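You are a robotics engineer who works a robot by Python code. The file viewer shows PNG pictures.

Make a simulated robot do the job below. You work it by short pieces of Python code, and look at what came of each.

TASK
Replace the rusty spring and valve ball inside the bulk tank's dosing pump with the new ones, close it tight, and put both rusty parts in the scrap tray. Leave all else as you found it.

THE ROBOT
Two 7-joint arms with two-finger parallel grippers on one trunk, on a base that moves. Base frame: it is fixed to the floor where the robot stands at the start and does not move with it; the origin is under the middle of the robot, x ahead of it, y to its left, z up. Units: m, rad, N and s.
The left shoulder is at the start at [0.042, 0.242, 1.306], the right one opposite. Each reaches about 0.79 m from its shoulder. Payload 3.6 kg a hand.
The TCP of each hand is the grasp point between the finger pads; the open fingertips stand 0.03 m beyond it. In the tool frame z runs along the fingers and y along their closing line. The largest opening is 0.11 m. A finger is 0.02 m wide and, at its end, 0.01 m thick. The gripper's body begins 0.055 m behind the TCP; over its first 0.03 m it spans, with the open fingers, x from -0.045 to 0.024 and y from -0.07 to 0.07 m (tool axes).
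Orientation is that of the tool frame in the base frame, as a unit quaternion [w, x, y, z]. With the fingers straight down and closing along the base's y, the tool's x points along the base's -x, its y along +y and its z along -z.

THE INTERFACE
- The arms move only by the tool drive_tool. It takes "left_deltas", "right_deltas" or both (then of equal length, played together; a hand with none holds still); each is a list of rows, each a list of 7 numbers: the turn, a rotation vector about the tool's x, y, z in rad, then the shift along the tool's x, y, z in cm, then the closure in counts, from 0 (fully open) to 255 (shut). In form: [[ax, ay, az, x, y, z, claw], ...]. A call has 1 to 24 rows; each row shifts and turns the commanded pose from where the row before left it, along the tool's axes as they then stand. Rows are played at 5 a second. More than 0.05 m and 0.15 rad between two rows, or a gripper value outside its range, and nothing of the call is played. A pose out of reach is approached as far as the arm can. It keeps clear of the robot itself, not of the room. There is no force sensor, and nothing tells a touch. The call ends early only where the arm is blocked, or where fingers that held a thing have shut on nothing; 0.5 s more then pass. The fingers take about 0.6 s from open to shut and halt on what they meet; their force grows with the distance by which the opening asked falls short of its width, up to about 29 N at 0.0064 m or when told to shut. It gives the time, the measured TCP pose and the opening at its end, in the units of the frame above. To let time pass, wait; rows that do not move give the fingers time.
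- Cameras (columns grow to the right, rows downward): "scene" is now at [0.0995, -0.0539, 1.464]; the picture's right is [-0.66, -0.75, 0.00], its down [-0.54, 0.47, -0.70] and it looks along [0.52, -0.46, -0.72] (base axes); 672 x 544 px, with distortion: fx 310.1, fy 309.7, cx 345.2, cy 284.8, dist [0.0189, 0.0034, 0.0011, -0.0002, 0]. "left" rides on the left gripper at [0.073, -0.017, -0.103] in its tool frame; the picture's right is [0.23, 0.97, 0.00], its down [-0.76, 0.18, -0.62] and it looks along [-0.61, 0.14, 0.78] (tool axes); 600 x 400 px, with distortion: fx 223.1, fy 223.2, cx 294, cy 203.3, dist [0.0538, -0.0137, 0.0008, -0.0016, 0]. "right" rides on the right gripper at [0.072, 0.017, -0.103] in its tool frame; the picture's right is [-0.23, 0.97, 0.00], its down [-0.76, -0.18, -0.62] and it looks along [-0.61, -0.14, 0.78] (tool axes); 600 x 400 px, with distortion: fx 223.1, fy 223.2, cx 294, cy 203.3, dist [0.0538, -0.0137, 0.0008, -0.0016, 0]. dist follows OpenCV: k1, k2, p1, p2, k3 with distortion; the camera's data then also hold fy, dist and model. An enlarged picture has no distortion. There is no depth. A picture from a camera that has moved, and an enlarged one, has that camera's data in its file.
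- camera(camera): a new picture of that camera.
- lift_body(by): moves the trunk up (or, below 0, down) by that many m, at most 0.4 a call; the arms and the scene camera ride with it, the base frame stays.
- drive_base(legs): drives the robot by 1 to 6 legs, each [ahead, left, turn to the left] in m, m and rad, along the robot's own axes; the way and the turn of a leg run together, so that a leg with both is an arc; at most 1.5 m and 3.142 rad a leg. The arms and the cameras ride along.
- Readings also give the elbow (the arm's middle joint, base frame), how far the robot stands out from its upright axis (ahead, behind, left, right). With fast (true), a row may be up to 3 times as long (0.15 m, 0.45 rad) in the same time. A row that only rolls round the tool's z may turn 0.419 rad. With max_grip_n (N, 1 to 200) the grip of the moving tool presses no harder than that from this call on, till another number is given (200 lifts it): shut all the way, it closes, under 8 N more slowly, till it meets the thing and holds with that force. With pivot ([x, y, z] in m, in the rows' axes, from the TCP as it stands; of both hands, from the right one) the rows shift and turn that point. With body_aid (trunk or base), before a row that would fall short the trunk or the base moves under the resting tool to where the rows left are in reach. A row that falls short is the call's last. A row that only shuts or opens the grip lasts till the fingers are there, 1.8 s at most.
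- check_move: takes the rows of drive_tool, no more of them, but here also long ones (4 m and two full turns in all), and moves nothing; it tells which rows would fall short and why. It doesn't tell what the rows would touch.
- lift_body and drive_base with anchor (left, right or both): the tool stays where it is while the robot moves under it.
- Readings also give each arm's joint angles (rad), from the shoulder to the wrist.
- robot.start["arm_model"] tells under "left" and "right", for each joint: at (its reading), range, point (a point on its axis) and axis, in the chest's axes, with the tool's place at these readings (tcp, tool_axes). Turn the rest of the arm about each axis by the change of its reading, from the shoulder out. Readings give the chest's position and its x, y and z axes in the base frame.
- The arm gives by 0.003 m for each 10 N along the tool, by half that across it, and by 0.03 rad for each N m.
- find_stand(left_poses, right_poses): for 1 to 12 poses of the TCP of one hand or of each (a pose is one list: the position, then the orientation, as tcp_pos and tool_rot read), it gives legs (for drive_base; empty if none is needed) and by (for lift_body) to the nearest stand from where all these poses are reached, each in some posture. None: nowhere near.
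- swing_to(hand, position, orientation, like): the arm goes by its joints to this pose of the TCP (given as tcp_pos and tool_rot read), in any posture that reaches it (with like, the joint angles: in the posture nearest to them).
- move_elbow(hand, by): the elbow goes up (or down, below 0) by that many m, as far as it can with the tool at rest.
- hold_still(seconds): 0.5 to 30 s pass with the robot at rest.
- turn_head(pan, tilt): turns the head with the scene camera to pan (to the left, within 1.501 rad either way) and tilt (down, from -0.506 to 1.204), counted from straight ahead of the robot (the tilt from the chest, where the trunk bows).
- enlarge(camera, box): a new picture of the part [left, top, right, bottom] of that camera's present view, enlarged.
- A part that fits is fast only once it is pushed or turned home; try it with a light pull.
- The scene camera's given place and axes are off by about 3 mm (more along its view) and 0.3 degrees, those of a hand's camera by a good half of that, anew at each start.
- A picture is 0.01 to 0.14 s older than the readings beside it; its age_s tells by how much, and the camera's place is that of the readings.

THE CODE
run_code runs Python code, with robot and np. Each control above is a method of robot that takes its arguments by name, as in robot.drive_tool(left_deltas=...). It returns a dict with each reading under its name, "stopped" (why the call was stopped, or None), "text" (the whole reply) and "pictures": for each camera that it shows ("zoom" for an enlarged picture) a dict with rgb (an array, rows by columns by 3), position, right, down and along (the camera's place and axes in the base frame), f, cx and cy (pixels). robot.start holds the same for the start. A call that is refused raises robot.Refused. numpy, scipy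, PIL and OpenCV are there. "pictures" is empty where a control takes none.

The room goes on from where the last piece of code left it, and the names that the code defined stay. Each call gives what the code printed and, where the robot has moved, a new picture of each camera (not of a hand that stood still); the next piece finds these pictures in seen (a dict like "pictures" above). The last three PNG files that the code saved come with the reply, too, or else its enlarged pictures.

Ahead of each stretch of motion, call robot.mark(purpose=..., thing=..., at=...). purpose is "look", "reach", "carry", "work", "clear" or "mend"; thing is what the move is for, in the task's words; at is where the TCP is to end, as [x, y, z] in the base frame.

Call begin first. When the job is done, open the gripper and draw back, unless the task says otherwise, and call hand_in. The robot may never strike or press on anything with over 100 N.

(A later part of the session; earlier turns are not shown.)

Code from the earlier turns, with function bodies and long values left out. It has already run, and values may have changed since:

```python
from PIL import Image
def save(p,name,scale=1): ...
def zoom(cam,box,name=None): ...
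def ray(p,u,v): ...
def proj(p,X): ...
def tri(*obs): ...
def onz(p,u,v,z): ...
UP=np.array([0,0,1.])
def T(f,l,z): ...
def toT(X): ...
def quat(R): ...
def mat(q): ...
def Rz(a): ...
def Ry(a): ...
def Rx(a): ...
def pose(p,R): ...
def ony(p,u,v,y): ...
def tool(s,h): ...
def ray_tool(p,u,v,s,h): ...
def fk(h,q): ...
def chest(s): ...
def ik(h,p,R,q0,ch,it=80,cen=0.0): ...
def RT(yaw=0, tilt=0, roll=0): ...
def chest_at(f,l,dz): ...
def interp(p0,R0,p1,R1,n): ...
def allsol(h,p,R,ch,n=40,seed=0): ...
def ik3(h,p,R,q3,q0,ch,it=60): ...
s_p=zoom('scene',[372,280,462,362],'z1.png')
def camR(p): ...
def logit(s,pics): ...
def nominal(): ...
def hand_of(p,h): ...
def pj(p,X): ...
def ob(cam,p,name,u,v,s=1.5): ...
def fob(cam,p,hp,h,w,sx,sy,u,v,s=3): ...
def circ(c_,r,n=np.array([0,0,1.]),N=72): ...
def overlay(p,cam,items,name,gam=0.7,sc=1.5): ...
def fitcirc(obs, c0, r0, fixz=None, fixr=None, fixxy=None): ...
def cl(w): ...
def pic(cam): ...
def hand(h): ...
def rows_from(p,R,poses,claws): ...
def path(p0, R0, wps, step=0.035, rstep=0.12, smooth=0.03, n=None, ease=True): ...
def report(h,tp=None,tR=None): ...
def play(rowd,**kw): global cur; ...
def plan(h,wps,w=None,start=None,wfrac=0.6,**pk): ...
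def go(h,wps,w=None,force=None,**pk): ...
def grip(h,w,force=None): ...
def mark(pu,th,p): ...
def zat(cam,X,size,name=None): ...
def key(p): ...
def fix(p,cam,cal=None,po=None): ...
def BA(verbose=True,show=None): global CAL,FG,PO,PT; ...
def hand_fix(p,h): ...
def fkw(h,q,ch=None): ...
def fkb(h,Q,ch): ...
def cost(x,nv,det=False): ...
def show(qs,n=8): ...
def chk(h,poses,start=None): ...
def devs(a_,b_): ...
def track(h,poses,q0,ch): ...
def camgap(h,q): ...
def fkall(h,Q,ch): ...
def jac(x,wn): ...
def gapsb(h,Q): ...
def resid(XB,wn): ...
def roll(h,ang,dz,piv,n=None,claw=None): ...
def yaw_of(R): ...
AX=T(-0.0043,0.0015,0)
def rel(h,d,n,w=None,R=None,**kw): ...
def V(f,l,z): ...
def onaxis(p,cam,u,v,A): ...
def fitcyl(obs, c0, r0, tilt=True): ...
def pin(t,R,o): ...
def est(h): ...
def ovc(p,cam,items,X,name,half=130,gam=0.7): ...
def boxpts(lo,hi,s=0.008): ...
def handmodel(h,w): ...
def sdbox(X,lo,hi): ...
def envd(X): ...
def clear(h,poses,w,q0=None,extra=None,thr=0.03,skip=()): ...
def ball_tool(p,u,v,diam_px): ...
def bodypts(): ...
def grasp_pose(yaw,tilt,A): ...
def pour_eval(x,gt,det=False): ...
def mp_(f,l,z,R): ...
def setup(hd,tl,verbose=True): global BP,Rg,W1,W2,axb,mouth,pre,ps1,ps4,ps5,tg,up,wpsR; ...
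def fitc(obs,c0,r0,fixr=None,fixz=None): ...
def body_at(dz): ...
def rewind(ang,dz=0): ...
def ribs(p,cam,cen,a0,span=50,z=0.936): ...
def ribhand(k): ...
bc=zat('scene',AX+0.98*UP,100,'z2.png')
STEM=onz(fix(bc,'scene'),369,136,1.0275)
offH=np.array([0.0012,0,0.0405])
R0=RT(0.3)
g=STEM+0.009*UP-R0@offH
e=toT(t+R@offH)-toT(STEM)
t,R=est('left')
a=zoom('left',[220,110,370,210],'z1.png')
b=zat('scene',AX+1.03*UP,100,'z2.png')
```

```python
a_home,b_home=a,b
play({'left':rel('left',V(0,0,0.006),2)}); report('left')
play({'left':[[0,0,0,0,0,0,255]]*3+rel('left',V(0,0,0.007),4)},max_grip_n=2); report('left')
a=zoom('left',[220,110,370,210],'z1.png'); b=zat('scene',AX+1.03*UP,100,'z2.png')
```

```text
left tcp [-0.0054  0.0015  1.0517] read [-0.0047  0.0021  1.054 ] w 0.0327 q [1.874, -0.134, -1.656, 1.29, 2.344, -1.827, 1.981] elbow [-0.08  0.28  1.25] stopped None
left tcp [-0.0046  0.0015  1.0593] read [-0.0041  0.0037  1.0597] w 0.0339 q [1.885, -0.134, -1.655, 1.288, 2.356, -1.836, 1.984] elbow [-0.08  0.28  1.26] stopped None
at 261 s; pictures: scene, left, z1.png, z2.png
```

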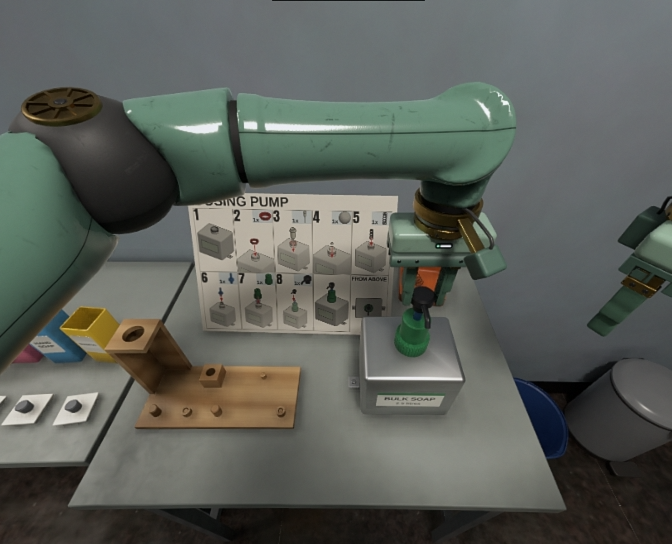

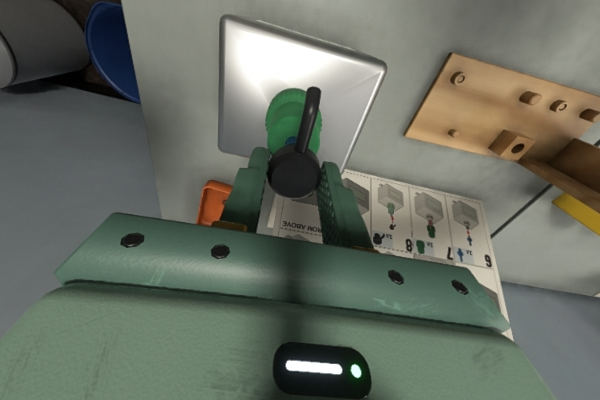

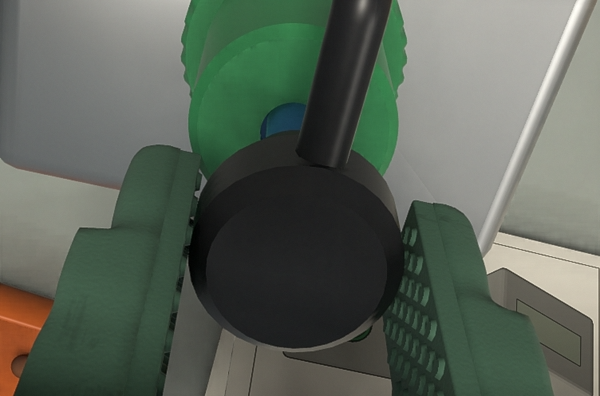

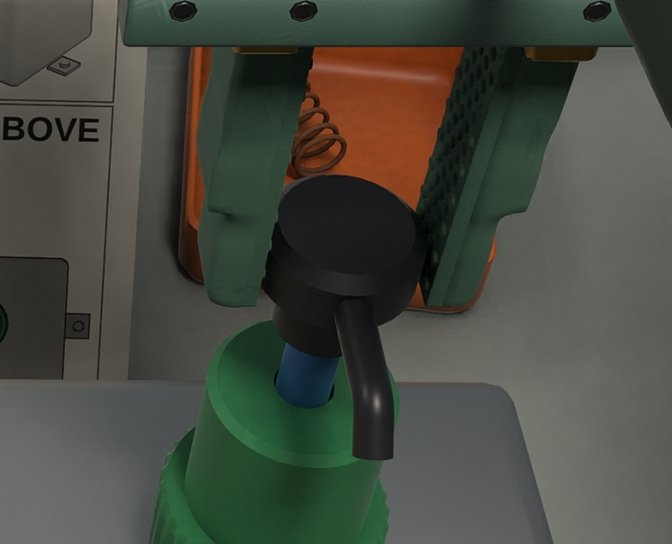

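```python
gL=T(-0.04,0.26,1.12)
mark('clear','dosing pump head',gL)
grip('left',0.065,force=200); t,R=hand('left')
go('left',[(t+0.055*UP,R0),(gL,R0)],w=0.08,step=0.028,smooth=0.02)
f1_=zoom('scene',[372,280,462,362]); f2_=zoom('scene',[380,235,480,320],'z2.png'); f3_=zoom('scene',[130,335,310,445],'z3.png')
Image.fromarray(np.concatenate([np.asarray(s_p['rgb'])[:,120:560],np.asarray(f1_['rgb'])[:,120:560]],1).astype(np.uint8)).save('z1.png')
```

```text
left tcp [-0.005   0.0018  1.0601] read [-0.0038  0.0033  1.0598] w 0.065 q [1.887, -0.133, -1.653, 1.288, 2.36, -1.838, 1.984] elbow [-0.08  0.28  1.26] stopped None
left tcp [-0.0387  0.2584  1.1186] read [-0.0399  0.259   1.1195] w 0.0799 q [2.039, 0.7, -1.614, 2.019, 2.522, -1.97, 1.962] elbow [-0.14  0.53  1.29] stopped None
   err mm [ 1.3 -1.6 -1.4] rot [-0.004  -0.0013 -0.0047] chest z 1.206
at 265 s; pictures: scene, left, z2.png, z3.png, z1.png
```

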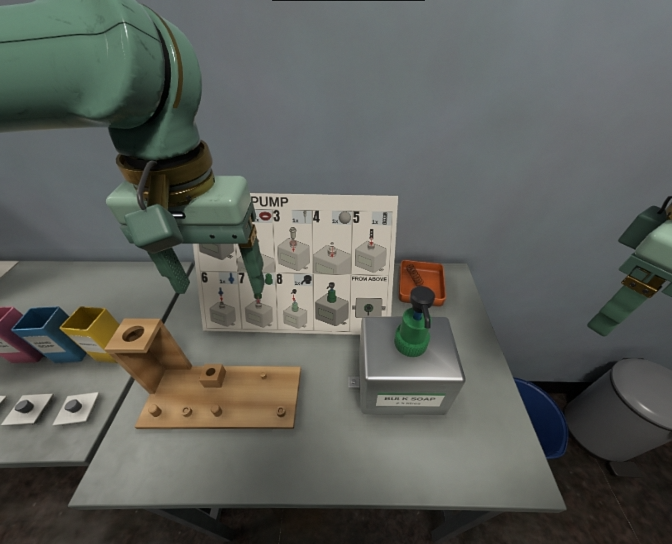

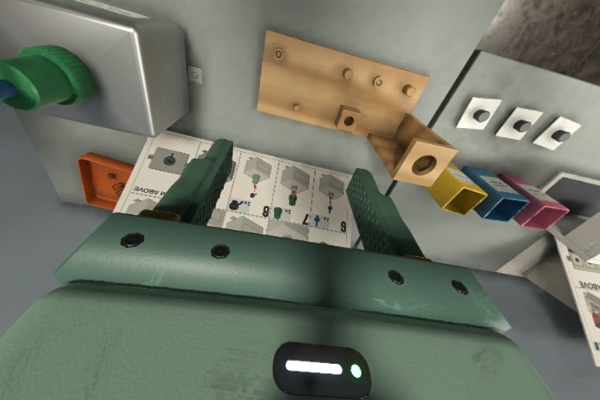

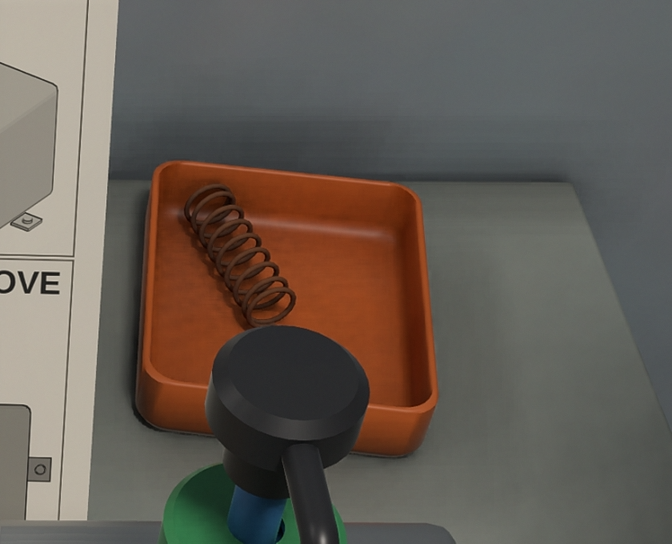

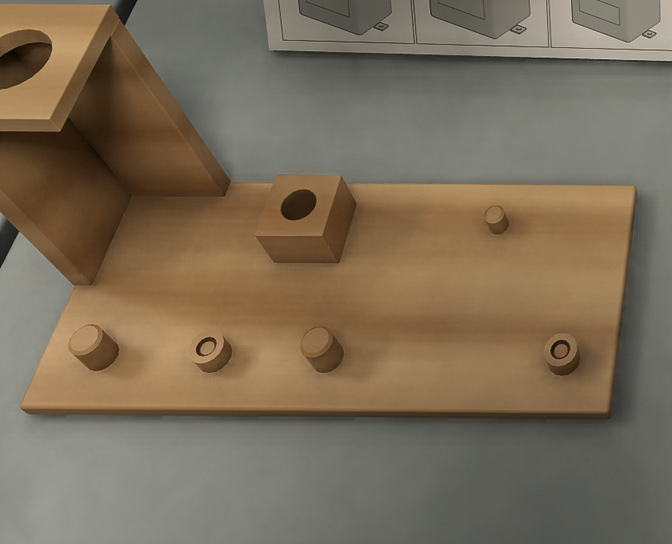

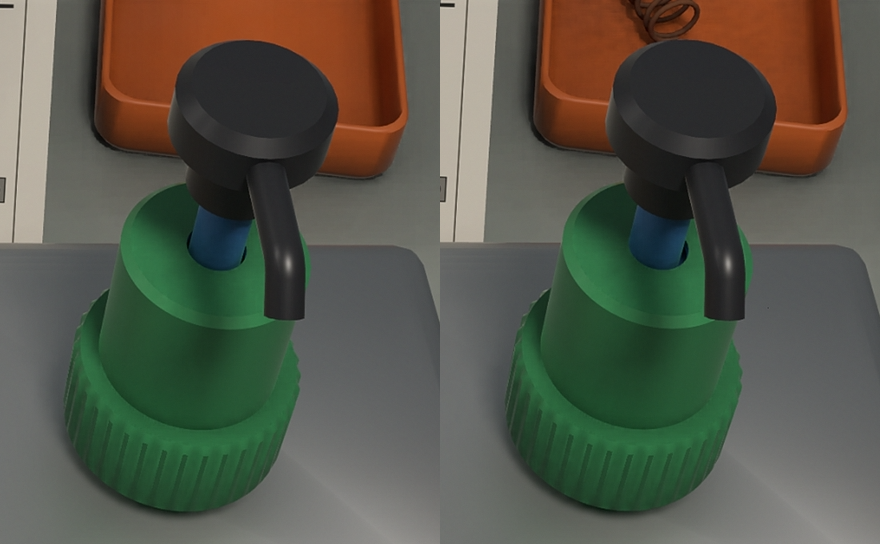

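```python
from PIL import Image
for c in ["scene","left","right"]:
    r = robot.camera(camera=c)
    p = r["pictures"][c]
    Image.fromarray(np.asarray(p["rgb"]).astype(np.uint8)).resize((p["rgb"].shape[1]*2,p["rgb"].shape[0]*2),Image.LANCZOS).save(f"final_{c}.png")
print(r["text"][:1500])
```

```text
taken
at 265 s; pictures: final_scene.png, final_left.png, final_right.png
```

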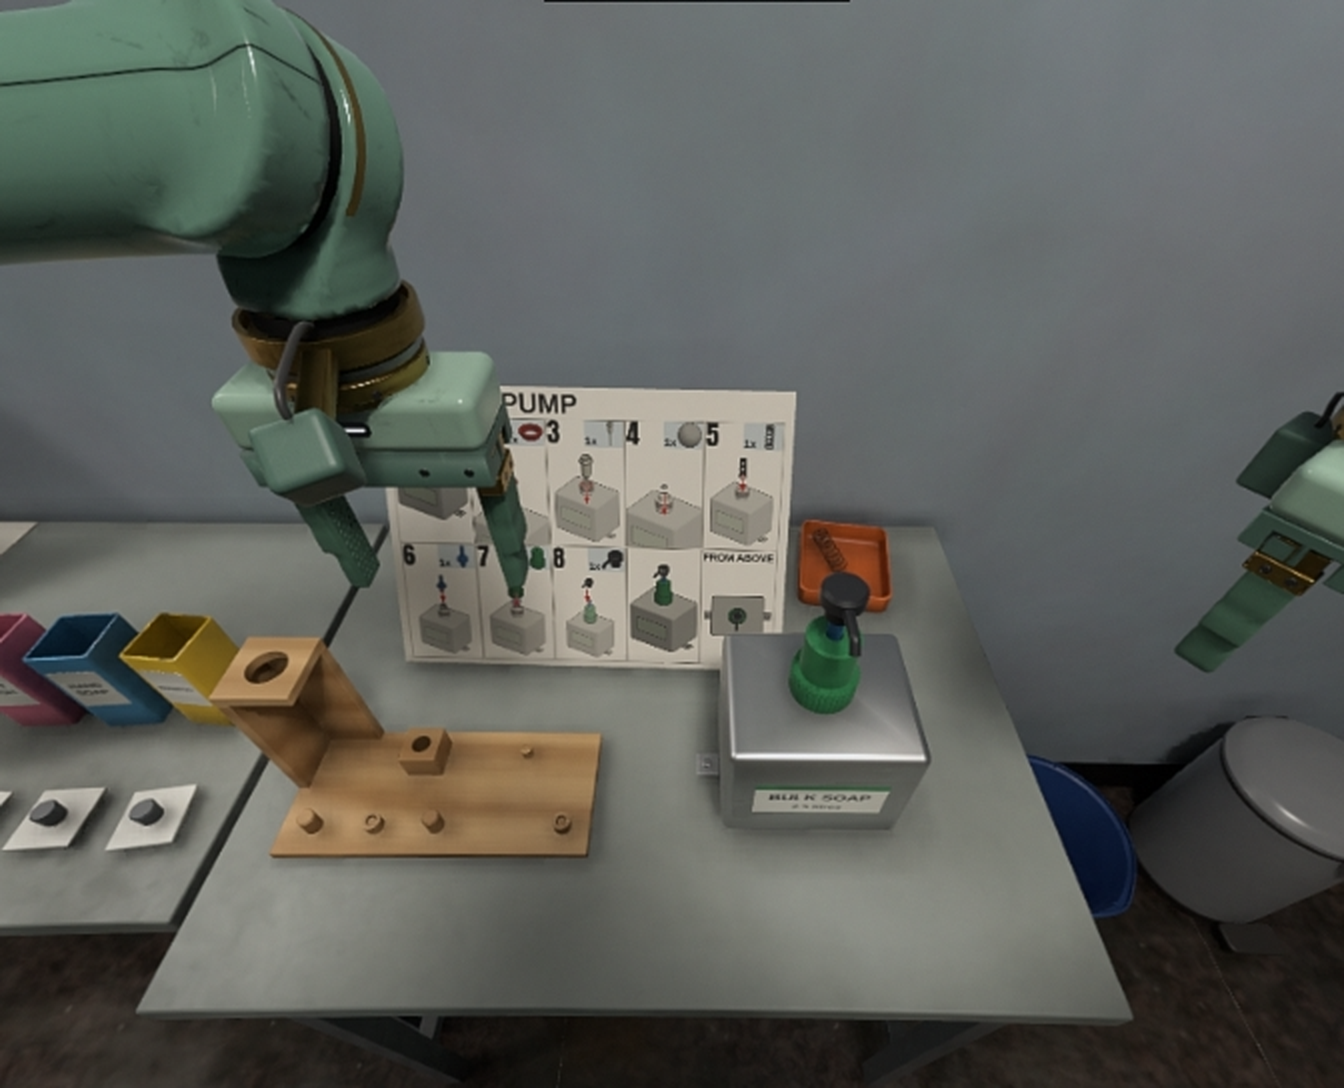

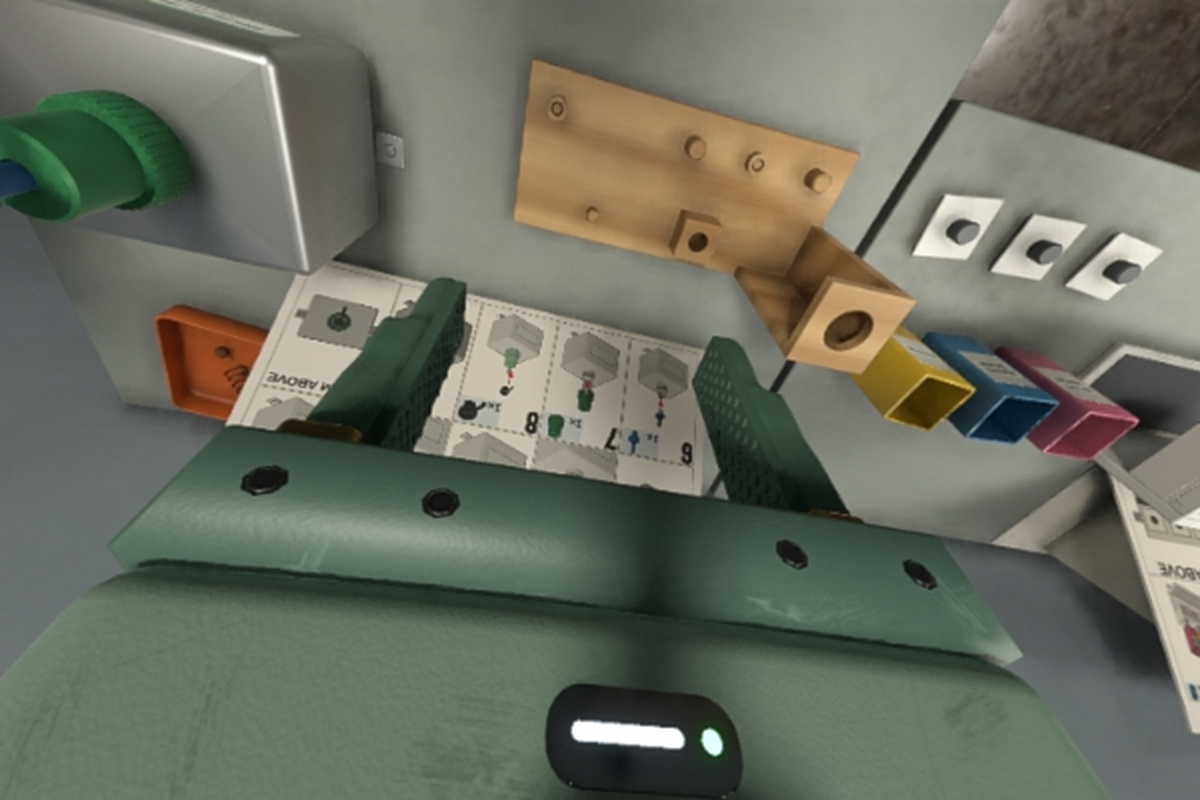

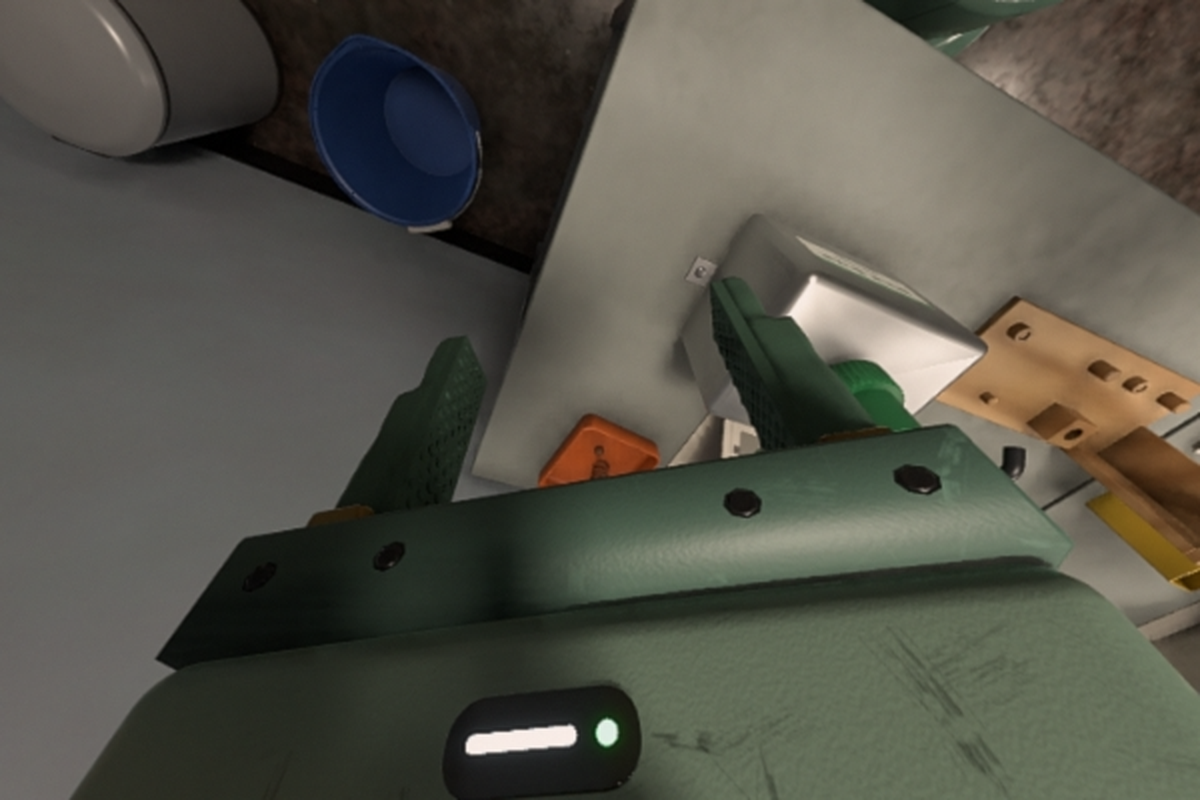

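Request:
hand_in()

```text
Handed in.
```

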